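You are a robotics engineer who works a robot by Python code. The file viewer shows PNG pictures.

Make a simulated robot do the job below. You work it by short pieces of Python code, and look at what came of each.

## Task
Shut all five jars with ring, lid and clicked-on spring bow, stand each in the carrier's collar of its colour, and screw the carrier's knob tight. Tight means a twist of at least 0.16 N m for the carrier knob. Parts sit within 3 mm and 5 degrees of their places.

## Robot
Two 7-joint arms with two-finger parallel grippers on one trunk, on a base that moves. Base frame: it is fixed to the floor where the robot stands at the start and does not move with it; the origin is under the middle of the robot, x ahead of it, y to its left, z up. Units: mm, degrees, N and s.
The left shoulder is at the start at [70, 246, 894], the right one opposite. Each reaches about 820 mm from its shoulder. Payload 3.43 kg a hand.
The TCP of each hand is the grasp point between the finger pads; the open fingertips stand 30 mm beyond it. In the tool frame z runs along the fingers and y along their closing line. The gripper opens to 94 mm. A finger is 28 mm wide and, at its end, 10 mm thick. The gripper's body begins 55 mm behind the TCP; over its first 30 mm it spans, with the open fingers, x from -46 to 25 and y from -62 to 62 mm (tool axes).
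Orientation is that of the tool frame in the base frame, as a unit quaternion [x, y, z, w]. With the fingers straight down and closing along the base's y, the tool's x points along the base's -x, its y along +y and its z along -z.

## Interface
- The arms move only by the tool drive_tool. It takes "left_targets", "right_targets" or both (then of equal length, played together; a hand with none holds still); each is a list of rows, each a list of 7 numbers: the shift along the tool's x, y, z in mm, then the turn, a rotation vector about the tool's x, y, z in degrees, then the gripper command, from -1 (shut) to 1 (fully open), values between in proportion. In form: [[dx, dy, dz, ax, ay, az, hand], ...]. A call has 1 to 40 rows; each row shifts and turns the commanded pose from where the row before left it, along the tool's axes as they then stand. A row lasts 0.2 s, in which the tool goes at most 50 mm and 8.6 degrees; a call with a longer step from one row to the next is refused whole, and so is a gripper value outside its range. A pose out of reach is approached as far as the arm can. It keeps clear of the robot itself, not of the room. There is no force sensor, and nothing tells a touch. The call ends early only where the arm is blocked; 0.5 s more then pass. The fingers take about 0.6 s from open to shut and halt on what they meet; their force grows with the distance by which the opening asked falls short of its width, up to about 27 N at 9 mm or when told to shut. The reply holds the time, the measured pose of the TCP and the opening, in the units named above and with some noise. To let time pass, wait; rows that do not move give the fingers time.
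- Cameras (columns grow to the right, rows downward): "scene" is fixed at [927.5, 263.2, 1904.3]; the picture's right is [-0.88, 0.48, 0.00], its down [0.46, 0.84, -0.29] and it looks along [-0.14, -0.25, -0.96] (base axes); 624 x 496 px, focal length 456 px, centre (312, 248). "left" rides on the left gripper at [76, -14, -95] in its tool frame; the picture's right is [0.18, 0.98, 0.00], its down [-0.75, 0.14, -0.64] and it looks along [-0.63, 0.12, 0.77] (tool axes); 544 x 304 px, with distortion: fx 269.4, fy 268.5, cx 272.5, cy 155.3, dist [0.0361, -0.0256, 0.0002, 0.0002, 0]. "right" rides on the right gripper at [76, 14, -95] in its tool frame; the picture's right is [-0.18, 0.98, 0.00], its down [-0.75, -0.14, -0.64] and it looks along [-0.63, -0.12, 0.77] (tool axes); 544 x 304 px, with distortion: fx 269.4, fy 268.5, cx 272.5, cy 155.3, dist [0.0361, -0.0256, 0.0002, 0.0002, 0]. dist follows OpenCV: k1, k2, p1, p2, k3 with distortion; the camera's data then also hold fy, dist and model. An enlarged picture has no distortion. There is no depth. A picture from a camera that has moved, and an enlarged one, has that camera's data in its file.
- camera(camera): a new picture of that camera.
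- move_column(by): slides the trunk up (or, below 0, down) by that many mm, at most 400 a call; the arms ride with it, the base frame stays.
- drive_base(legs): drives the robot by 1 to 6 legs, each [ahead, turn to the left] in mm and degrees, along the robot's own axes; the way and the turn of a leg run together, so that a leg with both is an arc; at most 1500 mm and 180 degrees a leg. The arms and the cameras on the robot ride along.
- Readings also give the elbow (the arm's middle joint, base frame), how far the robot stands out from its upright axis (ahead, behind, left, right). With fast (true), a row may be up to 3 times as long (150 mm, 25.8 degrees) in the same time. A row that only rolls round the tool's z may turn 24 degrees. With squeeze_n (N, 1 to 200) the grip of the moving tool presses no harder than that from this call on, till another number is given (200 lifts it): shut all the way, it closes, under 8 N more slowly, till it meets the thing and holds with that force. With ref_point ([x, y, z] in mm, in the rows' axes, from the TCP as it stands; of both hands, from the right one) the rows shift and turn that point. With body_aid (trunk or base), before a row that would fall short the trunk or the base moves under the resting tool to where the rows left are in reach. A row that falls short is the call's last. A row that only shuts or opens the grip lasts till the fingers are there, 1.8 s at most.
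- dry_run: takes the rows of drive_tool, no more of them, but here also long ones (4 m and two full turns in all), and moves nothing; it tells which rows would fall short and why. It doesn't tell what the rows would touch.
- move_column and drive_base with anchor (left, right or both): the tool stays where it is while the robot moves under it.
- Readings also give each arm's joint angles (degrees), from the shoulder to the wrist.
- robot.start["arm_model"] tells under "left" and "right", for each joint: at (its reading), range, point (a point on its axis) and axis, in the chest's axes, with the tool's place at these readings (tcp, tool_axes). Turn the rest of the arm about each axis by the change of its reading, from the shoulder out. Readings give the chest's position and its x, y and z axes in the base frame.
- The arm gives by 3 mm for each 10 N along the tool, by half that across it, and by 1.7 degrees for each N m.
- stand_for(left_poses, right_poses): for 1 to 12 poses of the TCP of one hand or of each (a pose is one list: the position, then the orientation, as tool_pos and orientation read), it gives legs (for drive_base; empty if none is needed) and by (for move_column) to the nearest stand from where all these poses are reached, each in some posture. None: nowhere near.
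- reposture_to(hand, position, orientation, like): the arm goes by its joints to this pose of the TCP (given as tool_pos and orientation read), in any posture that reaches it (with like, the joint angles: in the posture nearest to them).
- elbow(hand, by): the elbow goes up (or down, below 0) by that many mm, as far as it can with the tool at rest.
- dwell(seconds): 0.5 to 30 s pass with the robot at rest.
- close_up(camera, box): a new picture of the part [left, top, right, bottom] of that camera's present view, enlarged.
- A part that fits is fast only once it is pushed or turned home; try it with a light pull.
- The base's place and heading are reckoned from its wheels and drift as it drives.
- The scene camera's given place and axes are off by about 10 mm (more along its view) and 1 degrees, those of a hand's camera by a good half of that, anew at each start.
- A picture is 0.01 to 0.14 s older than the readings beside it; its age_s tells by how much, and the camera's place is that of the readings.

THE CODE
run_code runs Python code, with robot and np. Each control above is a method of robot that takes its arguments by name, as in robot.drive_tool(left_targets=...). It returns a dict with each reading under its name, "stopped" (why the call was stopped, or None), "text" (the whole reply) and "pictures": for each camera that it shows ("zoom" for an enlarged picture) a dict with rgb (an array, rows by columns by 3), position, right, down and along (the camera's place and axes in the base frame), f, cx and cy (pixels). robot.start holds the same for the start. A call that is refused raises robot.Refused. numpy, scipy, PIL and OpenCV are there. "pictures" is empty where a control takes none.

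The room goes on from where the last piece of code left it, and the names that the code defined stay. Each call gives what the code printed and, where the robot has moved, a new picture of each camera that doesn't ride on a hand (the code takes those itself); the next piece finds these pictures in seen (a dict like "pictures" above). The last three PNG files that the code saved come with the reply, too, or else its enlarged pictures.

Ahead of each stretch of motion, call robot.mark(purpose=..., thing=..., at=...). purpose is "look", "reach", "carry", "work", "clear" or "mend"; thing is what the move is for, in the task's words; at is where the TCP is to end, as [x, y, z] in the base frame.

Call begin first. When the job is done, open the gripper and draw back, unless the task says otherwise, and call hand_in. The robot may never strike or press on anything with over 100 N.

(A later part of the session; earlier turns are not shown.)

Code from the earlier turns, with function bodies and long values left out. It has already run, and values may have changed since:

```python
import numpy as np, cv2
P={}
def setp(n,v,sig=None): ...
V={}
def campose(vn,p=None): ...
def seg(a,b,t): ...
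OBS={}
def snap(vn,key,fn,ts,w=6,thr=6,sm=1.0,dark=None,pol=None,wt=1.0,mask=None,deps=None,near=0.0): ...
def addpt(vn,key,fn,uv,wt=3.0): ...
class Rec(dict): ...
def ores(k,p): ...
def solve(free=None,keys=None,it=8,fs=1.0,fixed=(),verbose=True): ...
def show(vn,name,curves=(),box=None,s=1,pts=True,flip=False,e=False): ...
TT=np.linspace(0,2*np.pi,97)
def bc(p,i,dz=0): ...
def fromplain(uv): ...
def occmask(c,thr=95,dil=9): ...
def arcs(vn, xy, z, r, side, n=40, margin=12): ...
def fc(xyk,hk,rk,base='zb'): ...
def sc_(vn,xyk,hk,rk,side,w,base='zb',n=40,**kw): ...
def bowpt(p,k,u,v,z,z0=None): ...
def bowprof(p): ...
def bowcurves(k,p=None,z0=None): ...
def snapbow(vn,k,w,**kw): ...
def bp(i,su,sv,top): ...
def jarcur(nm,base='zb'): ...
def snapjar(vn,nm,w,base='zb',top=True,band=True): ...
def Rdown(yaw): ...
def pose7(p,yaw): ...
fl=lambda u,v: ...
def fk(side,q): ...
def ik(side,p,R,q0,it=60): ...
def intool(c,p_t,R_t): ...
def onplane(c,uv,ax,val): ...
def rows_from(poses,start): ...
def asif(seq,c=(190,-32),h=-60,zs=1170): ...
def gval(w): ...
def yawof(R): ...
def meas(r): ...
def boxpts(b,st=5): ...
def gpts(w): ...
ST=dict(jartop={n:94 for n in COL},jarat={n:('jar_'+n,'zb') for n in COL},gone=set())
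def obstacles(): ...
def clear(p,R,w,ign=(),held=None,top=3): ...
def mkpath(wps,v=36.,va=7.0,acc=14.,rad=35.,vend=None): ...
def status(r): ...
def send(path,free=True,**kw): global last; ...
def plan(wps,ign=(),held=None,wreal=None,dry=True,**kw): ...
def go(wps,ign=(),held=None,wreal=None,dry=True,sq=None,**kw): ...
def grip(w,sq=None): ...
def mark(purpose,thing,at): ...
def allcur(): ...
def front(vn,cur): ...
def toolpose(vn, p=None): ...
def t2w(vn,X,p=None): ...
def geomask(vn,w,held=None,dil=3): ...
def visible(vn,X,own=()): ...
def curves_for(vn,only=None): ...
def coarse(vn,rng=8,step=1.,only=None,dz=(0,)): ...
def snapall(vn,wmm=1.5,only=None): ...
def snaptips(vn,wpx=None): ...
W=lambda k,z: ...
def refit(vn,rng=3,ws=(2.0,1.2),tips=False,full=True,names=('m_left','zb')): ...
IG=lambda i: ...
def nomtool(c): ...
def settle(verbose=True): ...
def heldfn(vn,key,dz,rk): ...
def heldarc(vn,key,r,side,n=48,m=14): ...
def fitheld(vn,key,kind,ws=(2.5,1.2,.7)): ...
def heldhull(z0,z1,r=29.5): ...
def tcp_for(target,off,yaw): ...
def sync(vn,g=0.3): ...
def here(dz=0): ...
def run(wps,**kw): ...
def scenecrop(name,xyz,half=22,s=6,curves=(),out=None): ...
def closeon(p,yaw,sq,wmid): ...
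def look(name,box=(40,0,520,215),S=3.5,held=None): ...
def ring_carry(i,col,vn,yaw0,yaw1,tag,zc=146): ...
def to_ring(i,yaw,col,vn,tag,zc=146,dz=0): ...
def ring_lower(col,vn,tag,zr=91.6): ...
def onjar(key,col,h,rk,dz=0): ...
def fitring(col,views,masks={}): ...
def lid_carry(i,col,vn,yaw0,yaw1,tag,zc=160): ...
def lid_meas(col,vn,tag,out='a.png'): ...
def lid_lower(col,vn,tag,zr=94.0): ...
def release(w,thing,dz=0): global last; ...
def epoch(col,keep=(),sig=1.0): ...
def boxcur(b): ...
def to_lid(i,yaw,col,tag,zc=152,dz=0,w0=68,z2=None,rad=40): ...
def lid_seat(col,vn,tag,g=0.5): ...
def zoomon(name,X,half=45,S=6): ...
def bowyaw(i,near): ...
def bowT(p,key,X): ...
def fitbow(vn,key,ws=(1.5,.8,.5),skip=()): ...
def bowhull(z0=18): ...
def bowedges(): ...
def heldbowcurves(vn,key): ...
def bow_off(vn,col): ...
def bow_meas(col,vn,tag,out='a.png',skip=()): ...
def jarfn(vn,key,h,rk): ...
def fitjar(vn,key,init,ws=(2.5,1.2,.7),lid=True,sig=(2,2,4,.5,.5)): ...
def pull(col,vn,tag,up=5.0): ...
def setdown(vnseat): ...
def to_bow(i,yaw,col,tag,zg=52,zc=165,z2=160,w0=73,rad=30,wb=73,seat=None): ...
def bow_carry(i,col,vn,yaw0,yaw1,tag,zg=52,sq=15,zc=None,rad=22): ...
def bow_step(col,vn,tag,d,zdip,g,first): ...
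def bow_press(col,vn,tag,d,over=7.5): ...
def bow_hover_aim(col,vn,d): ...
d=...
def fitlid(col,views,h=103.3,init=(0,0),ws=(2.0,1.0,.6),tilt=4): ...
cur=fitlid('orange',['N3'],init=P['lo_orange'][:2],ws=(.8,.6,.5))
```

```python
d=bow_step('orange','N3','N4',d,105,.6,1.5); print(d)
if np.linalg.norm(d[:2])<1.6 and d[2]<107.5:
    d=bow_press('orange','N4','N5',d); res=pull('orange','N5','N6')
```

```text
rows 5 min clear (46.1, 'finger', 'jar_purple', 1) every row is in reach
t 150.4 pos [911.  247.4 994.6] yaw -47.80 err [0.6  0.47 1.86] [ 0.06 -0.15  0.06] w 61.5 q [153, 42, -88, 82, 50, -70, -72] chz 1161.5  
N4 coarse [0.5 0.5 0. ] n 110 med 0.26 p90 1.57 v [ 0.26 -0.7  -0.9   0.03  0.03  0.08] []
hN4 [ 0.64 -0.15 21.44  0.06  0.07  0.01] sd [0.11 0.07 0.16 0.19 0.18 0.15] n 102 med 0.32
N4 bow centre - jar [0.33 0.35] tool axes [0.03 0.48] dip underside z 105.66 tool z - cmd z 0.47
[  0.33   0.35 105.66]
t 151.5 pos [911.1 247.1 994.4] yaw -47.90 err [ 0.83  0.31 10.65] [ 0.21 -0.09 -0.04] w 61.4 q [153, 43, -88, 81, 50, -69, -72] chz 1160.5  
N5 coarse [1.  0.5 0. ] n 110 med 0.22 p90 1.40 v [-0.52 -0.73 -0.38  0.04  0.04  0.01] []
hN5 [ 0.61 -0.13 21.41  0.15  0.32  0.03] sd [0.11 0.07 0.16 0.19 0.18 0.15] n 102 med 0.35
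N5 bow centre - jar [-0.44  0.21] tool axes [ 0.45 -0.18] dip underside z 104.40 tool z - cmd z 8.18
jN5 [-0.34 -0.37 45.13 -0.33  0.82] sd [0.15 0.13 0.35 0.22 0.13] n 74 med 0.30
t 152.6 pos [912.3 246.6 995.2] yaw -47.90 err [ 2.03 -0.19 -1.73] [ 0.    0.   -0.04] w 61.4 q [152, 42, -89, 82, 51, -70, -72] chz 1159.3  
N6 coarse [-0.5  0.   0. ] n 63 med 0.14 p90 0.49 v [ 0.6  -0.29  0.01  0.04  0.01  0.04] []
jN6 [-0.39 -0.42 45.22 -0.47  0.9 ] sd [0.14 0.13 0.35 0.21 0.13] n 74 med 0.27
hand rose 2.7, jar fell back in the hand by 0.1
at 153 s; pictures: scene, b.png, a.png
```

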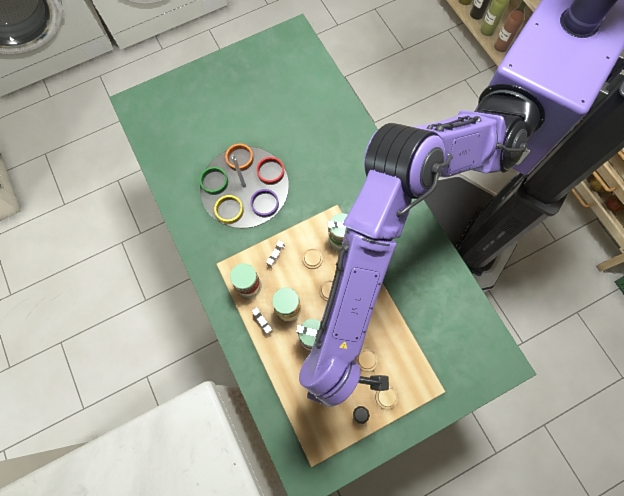

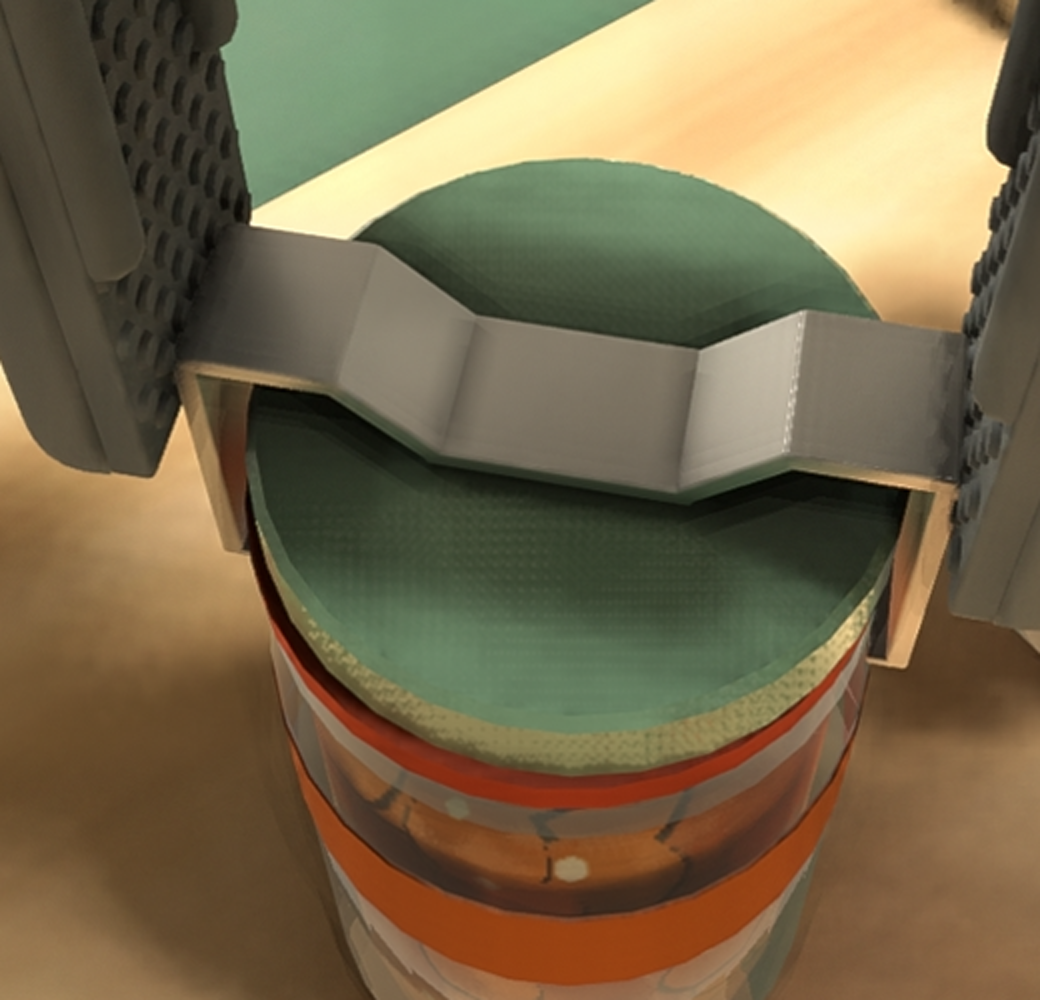

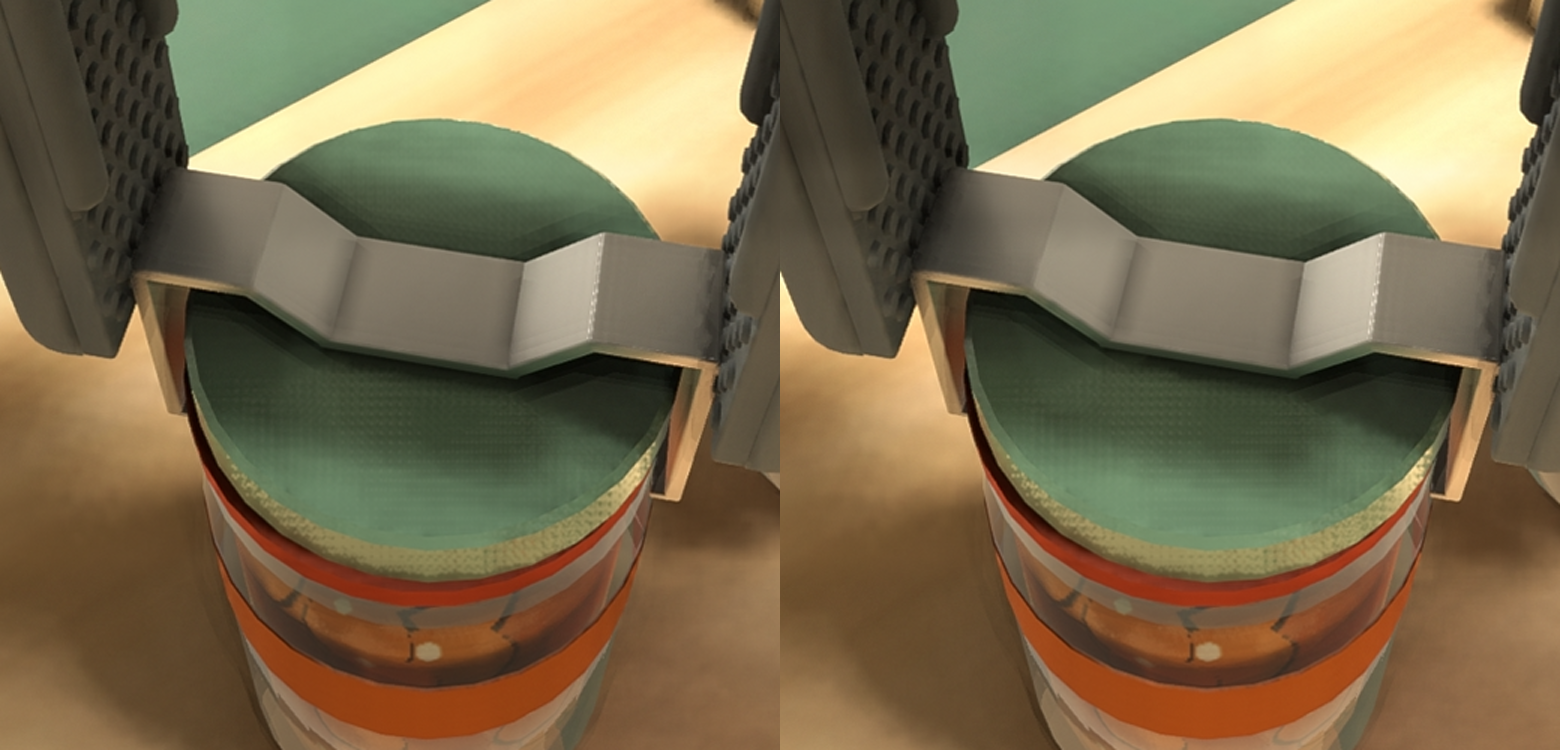

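```python
d=to_bow(3,bowyaw(3,6),'orange','O1',zg=55,zc=170,z2=168,seat='N5',wb=71)
scenecrop('So',W('jar_orange',100),out='b.png');
```

```text
t 153.6 pos [912.1 245.9 993.1] yaw -47.80 err [ 1.83 -0.89  2.77] [ 0.21 -0.09  0.06] w 61.4 q [152, 42, -88, 82, 51, -70, -72] chz 1159.5  
rows 16 min clear (6.0, 'body', 'jar_red', 15) every row is in reach
(4.3, 'finger', 'jar_orange')
t 158.1 pos [979.8  69.2 910.3] yaw 6.31 err [ 1.34  1.38 -0.82] [ 0.    0.   -0.08] w 71.2 q [122, 37, -62, 74, 64, -68, -2] chz 1160.1  
O1 coarse [-0.5  0.   0. ] n 58 med 0.28 p90 1.20 v [ 0.65 -0.13 -0.13 -0.   -0.02 -0.01] [('m_left', array([ 1.16, -1.75, -8.88, -0.18, -0.33, -0.15])), ('zb', array([856.19]))]
tool - bow [ 0.92  0.62 53.67] yaw diff -0.07326563851544066
at 158 s; pictures: scene, c.png, b.png
```

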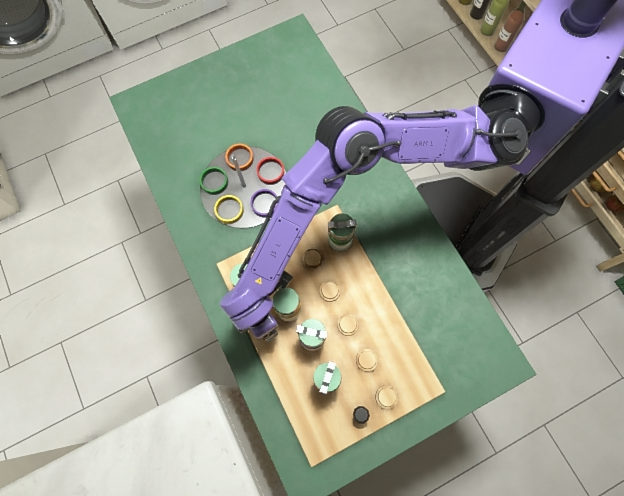

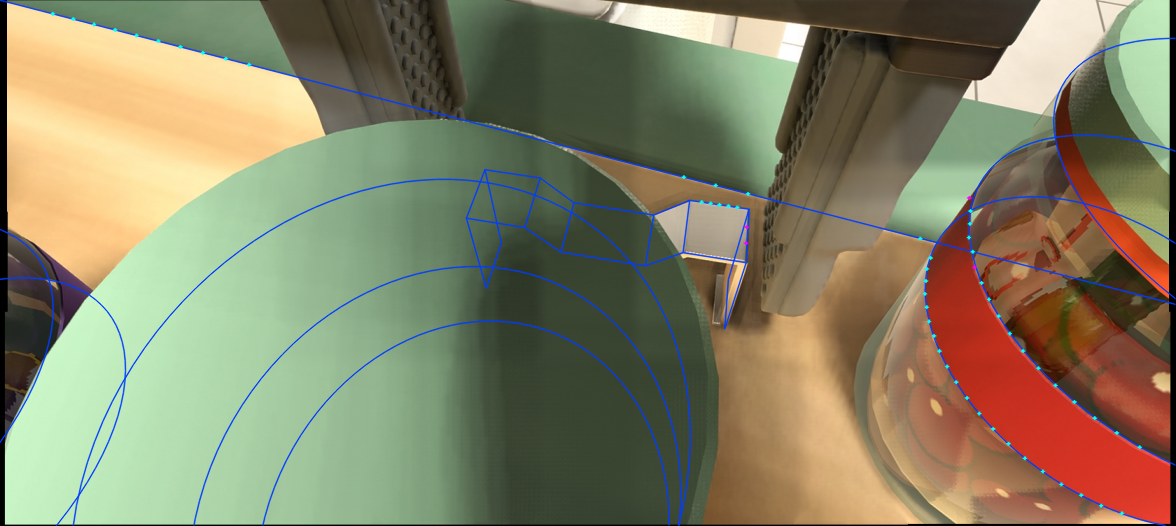

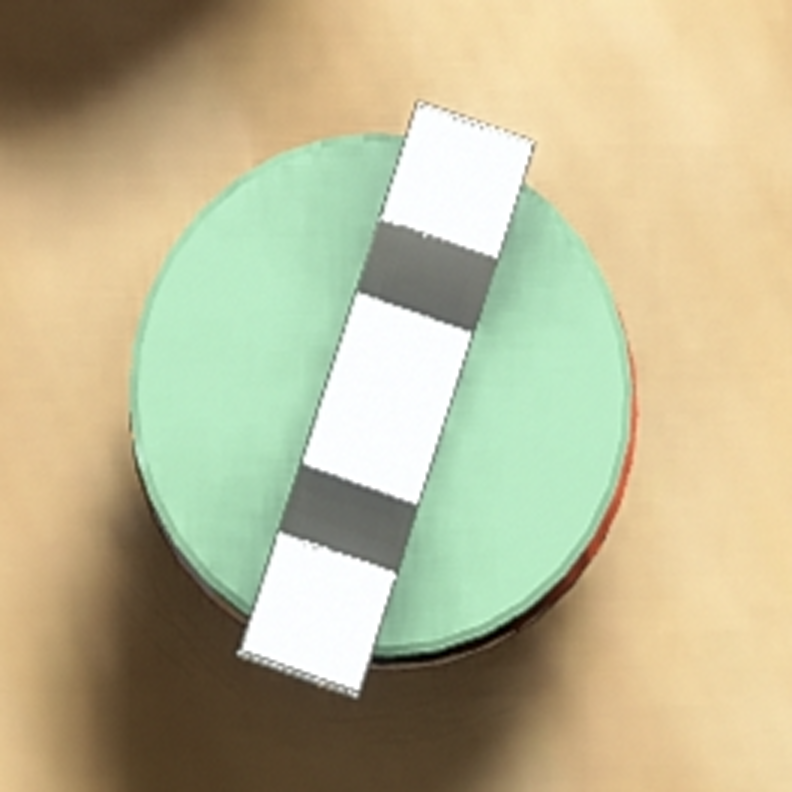

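```python
def lidring(col,hv):
    fitlid(col,hv,tilt=1); fitring(col,hv)
lidring('yellow',['I2','I3','M2','M3'])
def aim(col,vn,d):
    ey=toolpose(vn)[0][:2,1]; o=[0,float(P['lo_'+col][:2]@ey),float(P['ro_'+col][:2]@ey)]; a=(max(o)+min(o))/2; print('jar, lid, ring along the bow',np.round(o,2))
    return np.r_[d[:2]-a*ey,d[2]]
d=bow_carry(3,'yellow','O1',bowyaw(3,6),-32,'O2',zg=54.3,zc=180,rad=18); d=aim('yellow','O2',d)
if np.linalg.norm(d[:2])<3.5: d=bow_step('yellow','O2','O3',d,121,.6,2)
```

```text
lo_yellow ['I2', 'I3', 'M2', 'M3'] [-0.68 -0.95  0.19 -0.74  0.45] sd [0.03 0.04 0.08 0.11 0.14] n 145 med 0.39
ro_yellow [-0.33 -0.79  4.    7.11 -1.99] sd [0.06 0.06 0.18 0.52 0.52] n 68 med 0.64
t 159.0 pos [978.3  66.6 912. ] yaw 6.31 err [-0.15 -1.2   1.51] [ 0.    0.   -0.08] w 61.6 q [122, 36, -62, 74, 64, -68, -2] chz 1160.1  
rows 13 min clear (4.0, 'held', 'jar_yellow', 12) every row is in reach
t 162.1 pos [ 912.7   68.4 1020.7] yaw -32.16 err [-0.15 -1.06  2.21] [-0.11  0.03 -0.16] w 61.4 q [142, 21, -72, 94, 55, -70, -41] chz 1161.1  
O2 coarse [ 0.  -0.5  0. ] n 174 med 0.18 p90 1.21 v [-0.04  0.48 -0.04 -0.02 -0.01 -0.05] [('m_left', array([ 1.17, -1.75, -8.96, -0.18, -0.33, -0.15])), ('zb', array([856.28])), ('jar_yellow', array([912.74,  69.47]))]
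hO2 [-0.09 -0.07 21.68  0.29  0.54  0.11] sd [0.1  0.07 0.14 0.15 0.17 0.13] n 118 med 0.33
O2 bow centre - jar [-0.42 -0.32] tool axes [ 0.19 -0.5 ] dip underside z 131.96 tool z - cmd z 1.42
jar, lid, ring along the bow [ 0.   -1.16 -0.84]
rows 3 min clear (38.2, 'finger', 'jar_purple', 2) every row is in reach
t 163.1 pos [ 912.1   67.6 1010. ] yaw -32.05 err [-0.53 -1.66  1.04] [-0.11  0.03 -0.  ] w 61.4 q [141, 22, -71, 95, 55, -68, -42] chz 1161.1  
O3 coarse [-1.  -0.5  0. ] n 176 med 0.17 p90 1.40 v [ 1.02  0.61  0.   -0.02 -0.04 -0.03] []
hO3 [ 0.05 -0.15 21.53 -0.01  0.01 -0.08] sd [0.11 0.08 0.15 0.2  0.2  0.16] n 102 med 0.37
O3 bow centre - jar [-1.66 -0.03] tool axes [ 1.39 -0.9 ] dip underside z 120.82 tool z - cmd z -0.33
at 163 s; pictures: scene, b.png, a.png
```

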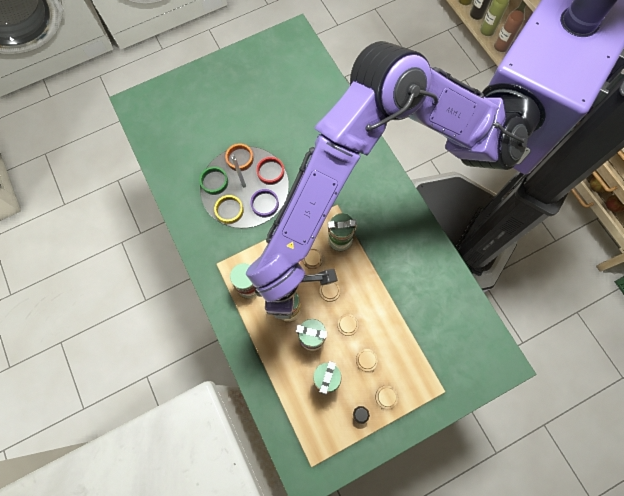

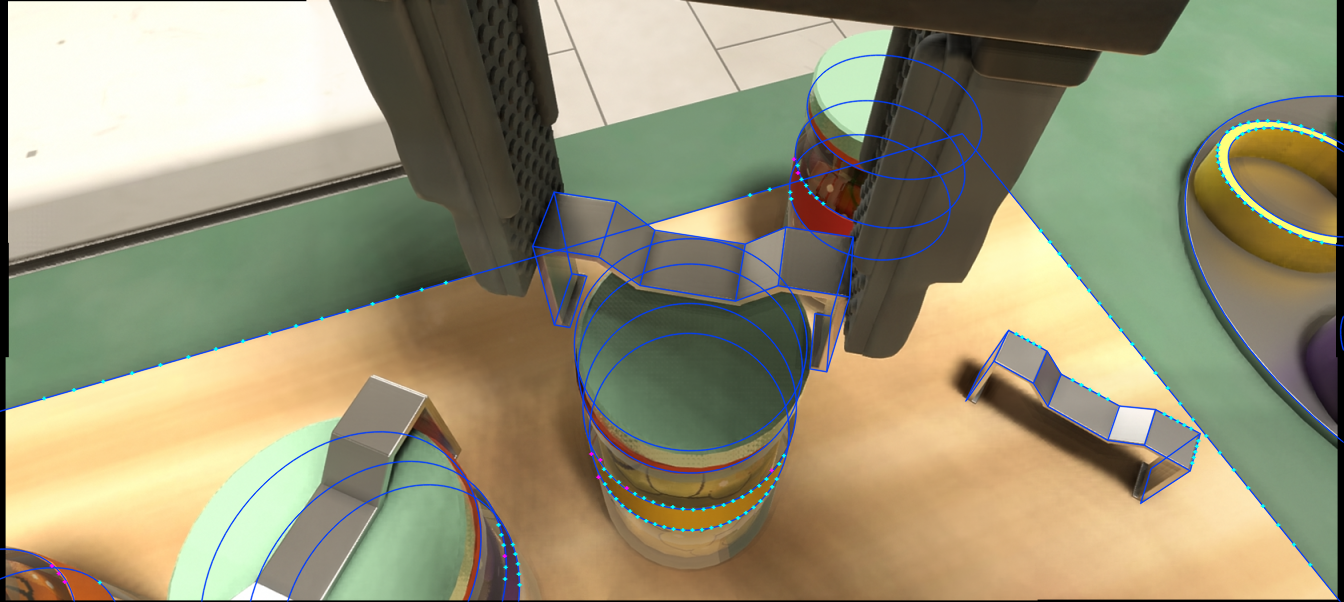

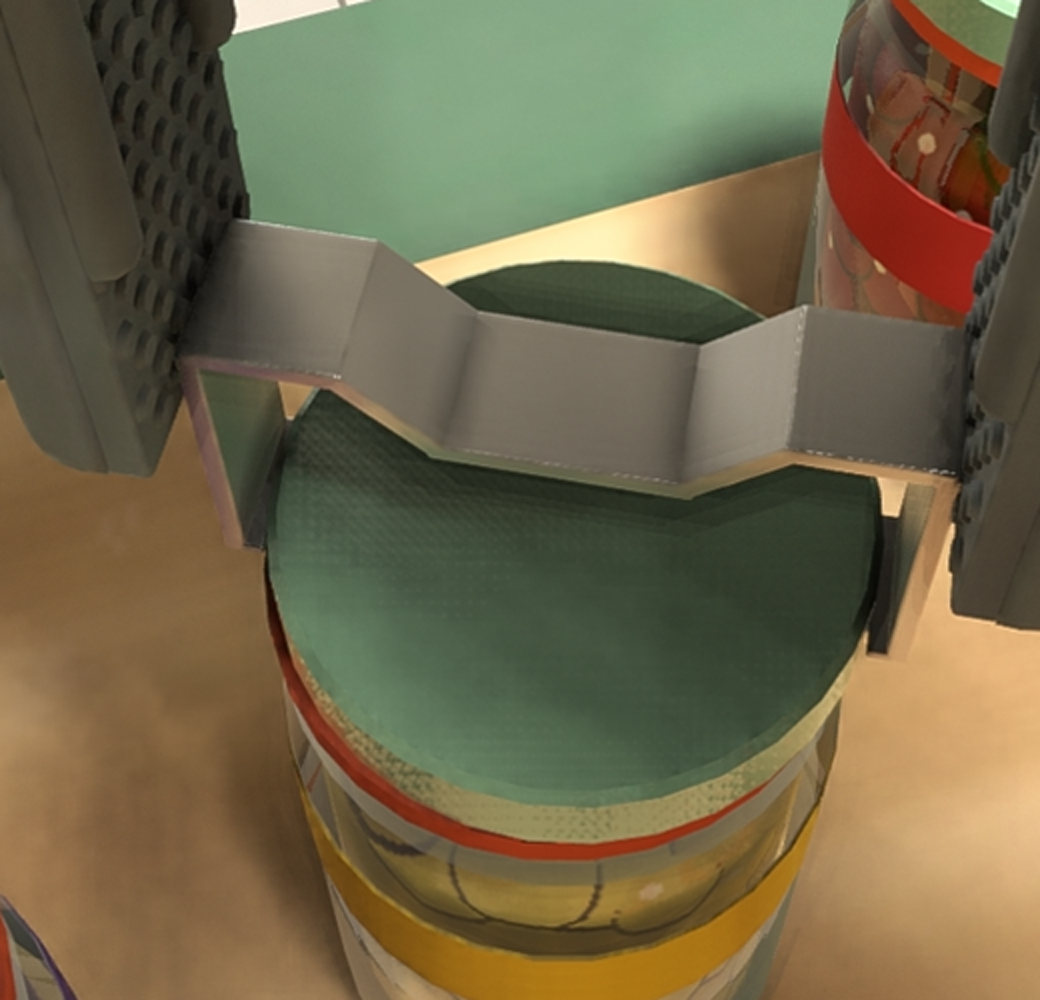

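```python
P['ro_yellow'][:]=[-0.09,0.19,0,0,0]
ey=toolpose('O3')[0][:2,1]; d=np.r_[d[:2]+0.2*ey,d[2]]
d=bow_step('yellow','O3','O4',d,105,.65,1.0); print(d)
if np.linalg.norm(d[:2])<1.6 and d[2]<107.5:
    d=bow_press('yellow','O4','O5',d); res=pull('yellow','O5','O6')
```

```text
rows 4 min clear (36.8, 'finger', 'jar_purple', 1) every row is in reach
t 164.4 pos [912.9  69.5 995.1] yaw -32.16 err [ 0.64 -0.09  2.29] [-0.11  0.03 -0.12] w 61.4 q [140, 23, -70, 95, 55, -66, -43] chz 1161.1  
O4 coarse [2.  0.5 0. ] n 165 med 0.19 p90 1.36 v [-1.44 -0.01  0.36 -0.02  0.06 -0.12] []
hO4 [-0.09 -0.19 21.75 -0.28 -0.01 -0.25] sd [0.11 0.07 0.16 0.2  0.19 0.15] n 102 med 0.37
O4 bow centre - jar [0.15 0.41] tool axes [0.09 0.43] dip underside z 105.58 tool z - cmd z 0.80
[  0.15   0.41 105.58]
t 165.6 pos [913.2  68.3 993.9] yaw -32.16 err [ 1.01 -1.13  9.68] [ 0.05 -0.25 -0.12] w 61.6 q [139, 23, -70, 95, 56, -66, -44] chz 1161.7  
O5 coarse [ 1. -1.  0.] n 164 med 0.25 p90 1.44 v [-1.17  1.32 -0.15 -0.03 -0.03 -0.06] []
hO5 [-0.17 -0.21 21.79 -0.45  0.12 -0.37] sd [0.12 0.08 0.17 0.21 0.2  0.16] n 100 med 0.34
O5 bow centre - jar [-0.05  0.06] tool axes [0.08 0.03] dip underside z 104.14 tool z - cmd z 7.98
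jO5 [-0.56 -0.67 46.26 -0.75  0.24] sd [0.16 0.13 0.38 0.21 0.13] n 75 med 0.35
t 166.7 pos [914.9  67.9 997.1] yaw -32.05 err [ 2.71 -1.53 -0.1 ] [ 0.    0.   -0.01] w 61.6 q [140, 23, -70, 94, 56, -67, -43] chz 1161.1  
O6 coarse [-0.5  0.   0. ] n 89 med 0.25 p90 1.45 v [ 0.1  -0.03  0.25  0.   -0.03 -0.03] []
jO6 [-0.6  -0.73 46.35 -0.95  0.24] sd [0.15 0.12 0.37 0.2  0.13] n 75 med 0.33
hand rose 3.6, jar fell back in the hand by 0.1
at 167 s; pictures: scene, b.png, a.png
```

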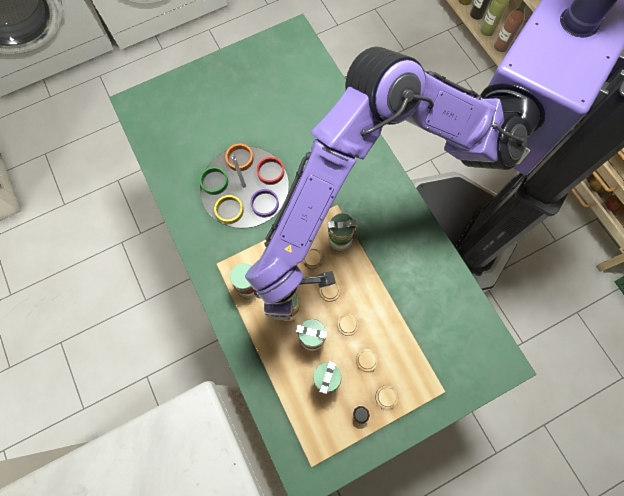

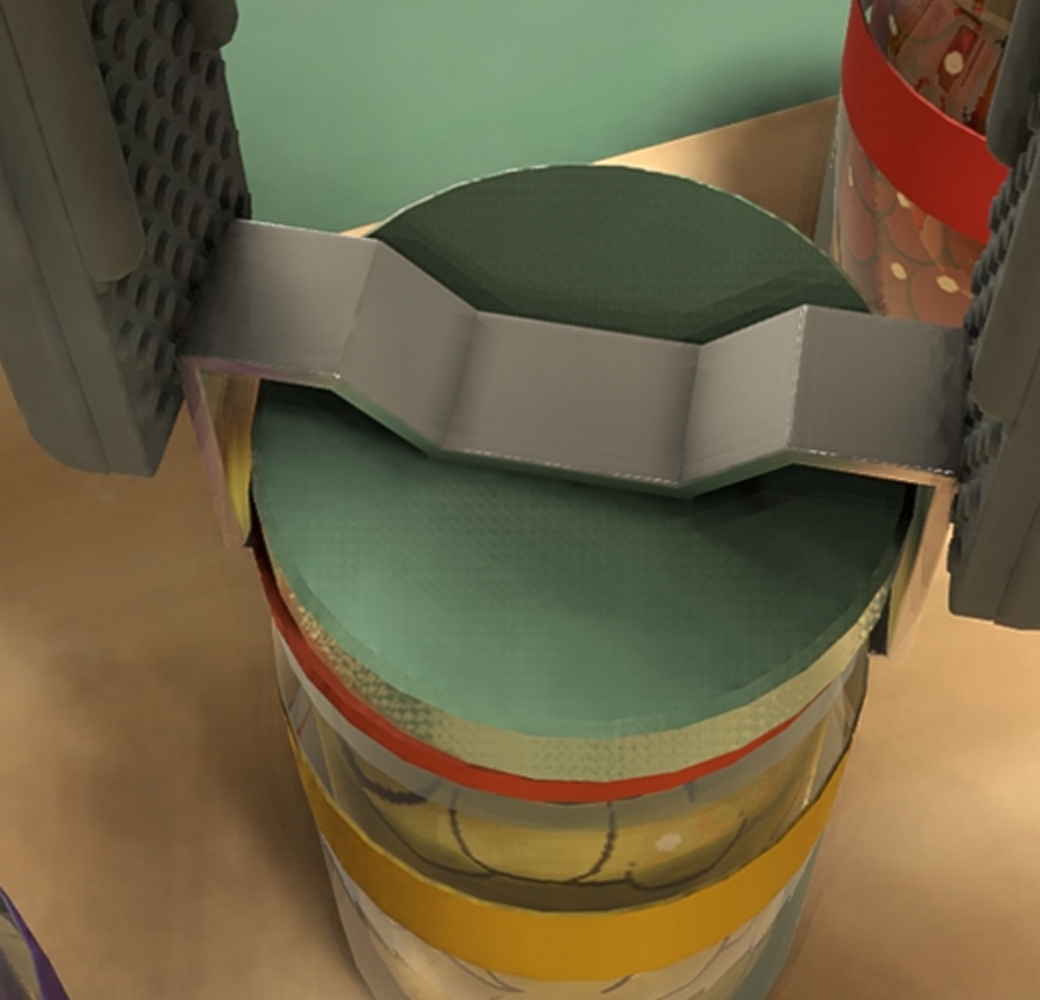

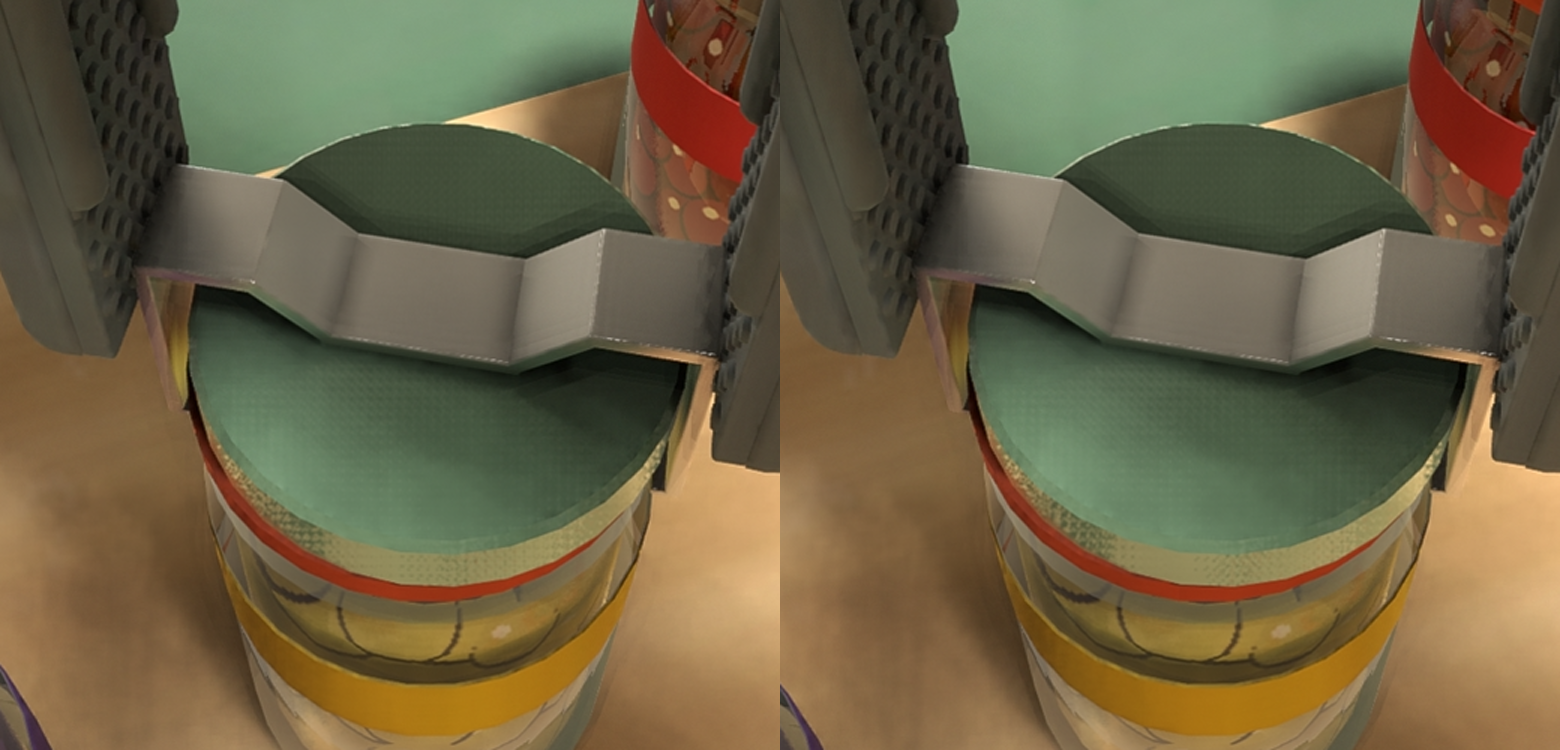

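```python
d=to_bow(1,bowyaw(1,-57),'yellow','P1',zg=55,zc=170,z2=160,seat='O5',wb=71)
fitlid('red',['O2','O3','O4','K2'],tilt=1,init=(-.6,.2),ws=(1,.7,.5)); print(P['ro_red'])
if np.linalg.norm(d[:2])<3 and abs(d[2]-55)<2.5:
    d=bow_carry(1,'red','P1',bowyaw(1,-57),-55,'P2',zg=54.3,zc=180,rad=18); d=aim('red','P2',d)
    if np.linalg.norm(d[:2])<3.5: d=bow_step('red','P2','P3',d,121,.6,2)
```

```text
t 167.4 pos [915.8  67.8 993.4] yaw -32.16 err [ 3.61 -1.63  2.8 ] [-0.17 -0.19 -0.12] w 61.6 q [140, 23, -70, 94, 56, -66, -44] chz 1160.2  
rows 11 min clear (6.5, 'body', 'jar_red', 10) every row is in reach
(4.2, 'finger', 'jar_yellow')
t 170.7 pos [879.8 -58.7 909.6] yaw -56.72 err [ 0.76 -0.79 -1.68] [-0.2   0.11  0.01] w 71.2 q [132, 16, -51, 101, 56, -51, -61] chz 1160.4  
P1 coarse [0.5 0.  0. ] n 110 med 0.30 p90 0.96 v [-0.37  0.1   0.34 -0.05  0.05 -0.05] [('m_left', array([ 1.16, -1.71, -9.33, -0.18, -0.32, -0.16])), ('zb', array([856.53]))]
tool - bow [ 0.71 -0.53 53.95] yaw diff 0.04245392738481968
lo_red ['O2', 'O3', 'O4', 'K2'] [-1.52  0.4   0.01  0.92  0.26] sd [0.63 0.44 0.74 0.47 0.44] n 59 med 0.16
[-0.42 -0.22 -0.27  0.01  0.16]
t 171.9 pos [879.1 -58.4 911.9] yaw -56.87 err [ 0.15 -0.36  1.07] [ 0.1  -0.05 -0.12] w 61.5 q [132, 16, -51, 101, 55, -51, -61] chz 1160.4  
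rows 10 min clear (4.0, 'held', 'jar_red', 9) every row is in reach
t 174.4 pos [ 968.9  -24.  1020.7] yaw -55.18 err [ 0.46 -0.66  1.87] [ 0.05  0.1  -0.18] w 61.2 q [136, 24, -61, 77, 53, -76, -46] chz 1160.4  
P2 coarse [0.  0.5 0. ] n 206 med 0.16 p90 0.60 v [ 0.22 -0.45  0.58  0.04  0.03 -0.03] [('m_left', array([ 1.15, -1.7 , -9.25, -0.18, -0.32, -0.15])), ('zb', array([856.48])), ('jar_red', array([968.41, -23.33]))]
hP2 [ 0.41 -0.24 20.98 -0.11  0.7  -0.19] sd [0.1  0.07 0.15 0.17 0.17 0.14] n 118 med 0.37
P2 bow centre - jar [-0.9   1.11] tool axes [ 1.43 -0.11] dip underside z 132.47 tool z - cmd z 1.10
jar, lid, ring along the bow [ 0.   -1.02 -0.47]
rows 4 min clear (60.6, 'finger', 'jar_yellow', 3) every row is in reach
t 175.7 pos [ 969.   -24.4 1009.3] yaw -55.18 err [ 0.58 -0.95  0.85] [ 0.    0.   -0.13] w 61.2 q [134, 24, -60, 77, 53, -74, -46] chz 1160.4  
P3 coarse [0.5 0.  0. ] n 193 med 0.19 p90 0.61 v [-0.62 -0.17 -0.18  0.03  0.05  0.07] []
hP3 [ 0.51 -0.23 20.85 -0.14  0.52 -0.19] sd [0.11 0.08 0.16 0.2  0.18 0.15] n 102 med 0.41
P3 bow centre - jar [-0.   -0.03] tool axes [-0.02 -0.02] dip underside z 120.90 tool z - cmd z -0.23
at 176 s; pictures: scene, c.png, b.png, a.png
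```

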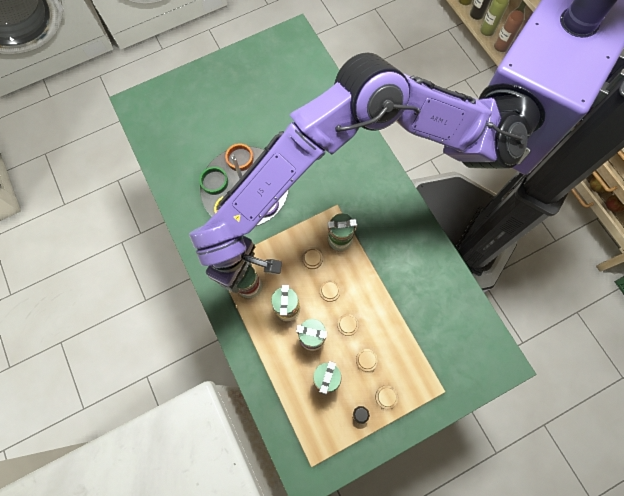

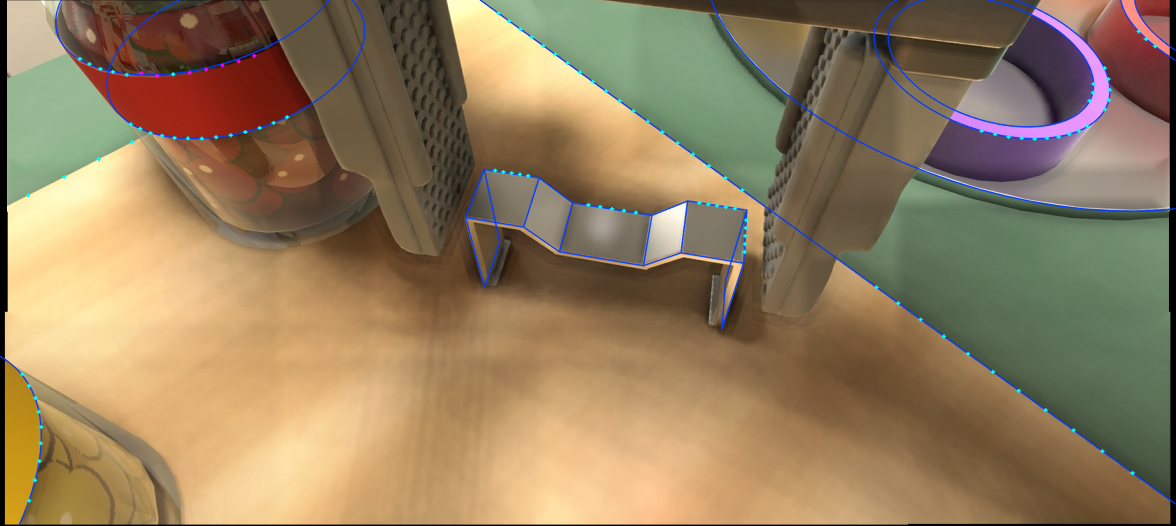

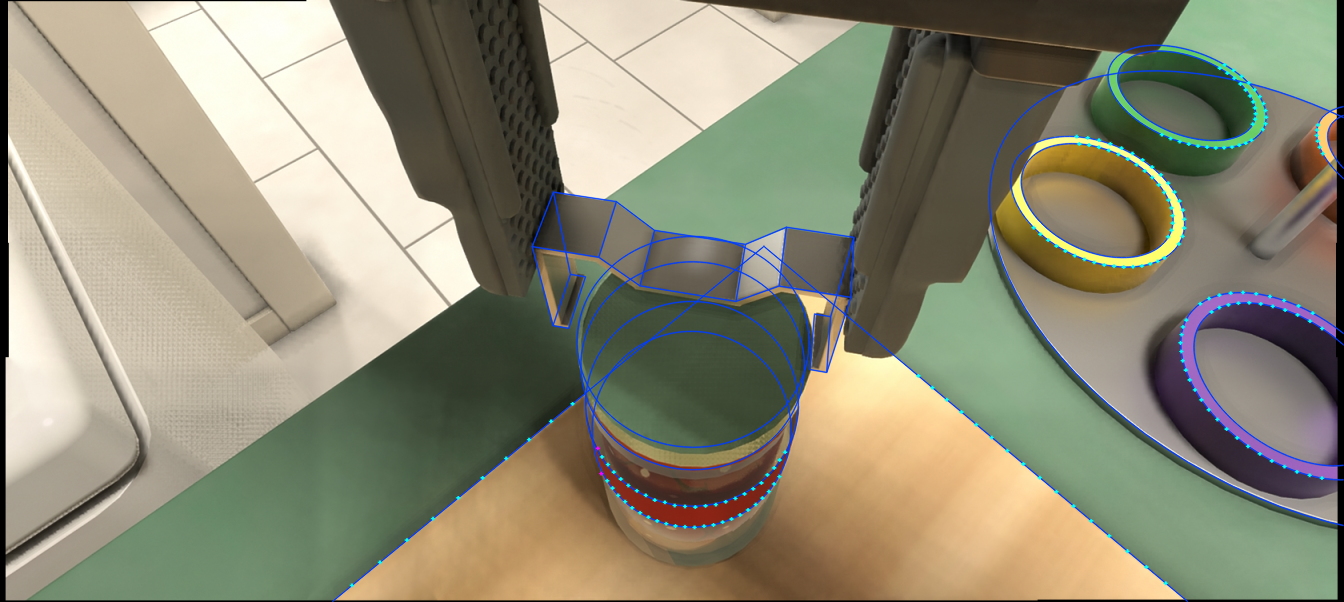

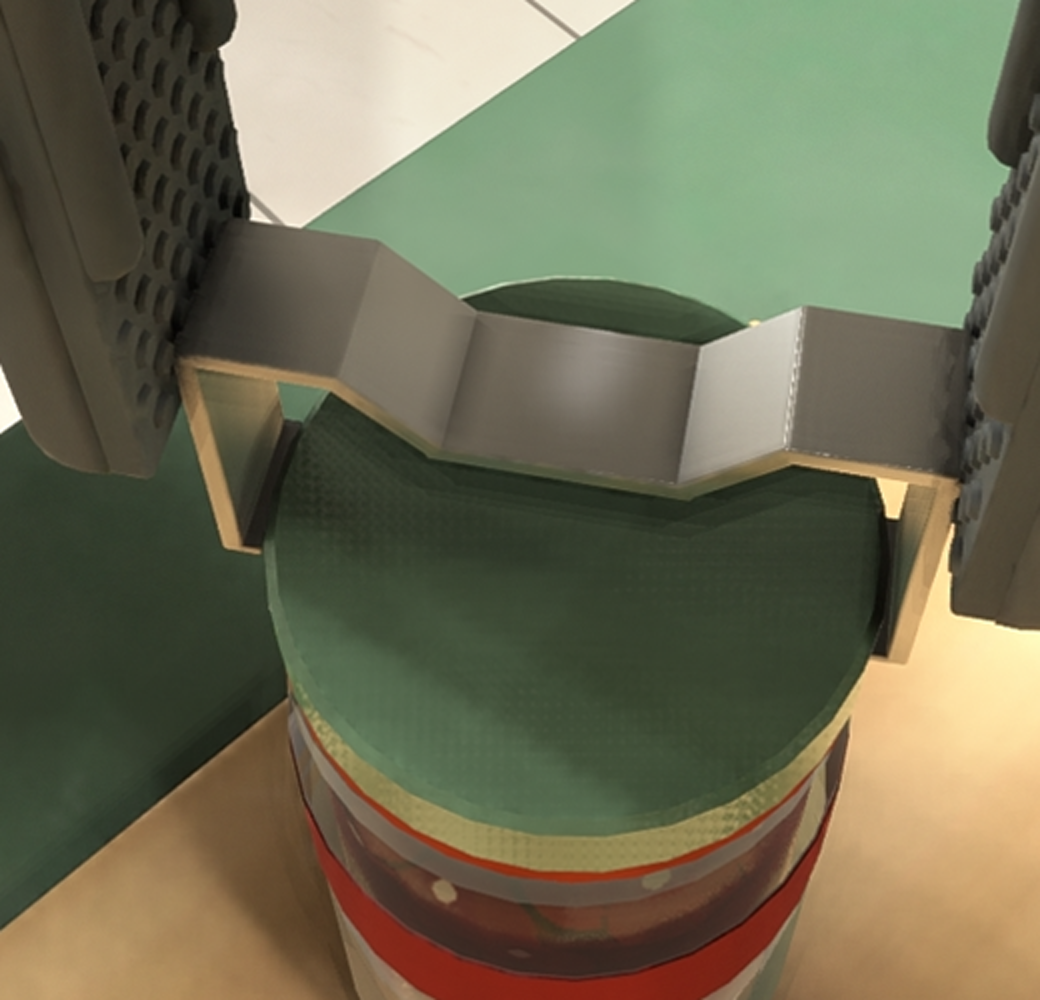

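```python
fitlid('red',['P3'],tilt=2,init=(-1,.3),ws=(1,.7,.5))
d=bow_step('red','P3','P4',d,105,.6,1.0); print(d)
if np.linalg.norm(d[:2])<1.8 and d[2]<107.5:
    d=bow_press('red','P4','P5',d); res=pull('red','P5','P6')
```

```text
lo_red ['P3'] [-0.73  0.03 -0.6   0.49  0.76] sd [0.22 0.23 0.99 0.54 0.55] n 45 med 0.15
rows 4 min clear (60.8, 'finger', 'jar_yellow', 1) every row is in reach
t 176.8 pos [969.4 -23.1 993.4] yaw -55.18 err [0.35 0.68 1.07] [ 0.    0.   -0.09] w 61.2 q [133, 25, -59, 78, 52, -72, -48] chz 1160.5  
P4 coarse [-0.5 -1.   0. ] n 178 med 0.19 p90 0.80 v [ 0.55  0.32 -0.36  0.03  0.05 -0.03] []
hP4 [ 0.54 -0.25 20.8  -0.13  0.51 -0.16] sd [0.11 0.07 0.16 0.19 0.18 0.15] n 102 med 0.37
P4 bow centre - jar [-0.42  0.61] tool axes [0.74 0.  ] dip underside z 105.74 tool z - cmd z 0.70
[ -0.42   0.61 105.74]
t 178.0 pos [968.6 -23.9 993. ] yaw -55.18 err [-0.61  0.13  9.52] [ 0.04 -0.41 -0.09] w 61.3 q [133, 25, -58, 77, 52, -72, -48] chz 1161.0  
P5 coarse [-0.5  2.   0. ] n 178 med 0.24 p90 0.91 v [ 0.46 -0.4   1.23 -0.08  0.02  0.  ] []
hP5 [ 0.54 -0.24 20.76 -0.12  0.51 -0.16] sd [0.11 0.07 0.16 0.19 0.18 0.15] n 102 med 0.34
P5 bow centre - jar [-0.38  0.22] tool axes [ 0.4  -0.19] dip underside z 104.63 tool z - cmd z 8.40
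jP5 [ 0.28 -0.39 46.08 -0.38 -0.5 ] sd [0.17 0.13 0.42 0.22 0.13] n 75 med 0.53
t 179.1 pos [969.  -24.3 997. ] yaw -55.18 err [-0.21 -0.27  0.12] [-0.05 -0.1  -0.09] w 61.3 q [134, 25, -59, 78, 52, -72, -47] chz 1159.5  
P6 coarse [ 0. -1.  0.] n 132 med 0.12 p90 0.31 v [-0.11  0.65 -0.46 -0.01  0.02 -0.  ] []
jP6 [ 0.31 -0.45 46.08 -0.53 -0.52] sd [0.17 0.13 0.43 0.21 0.13] n 74 med 0.52
hand rose 3.3, jar fell back in the hand by -0.0
at 179 s; pictures: scene, b.png, a.png
```

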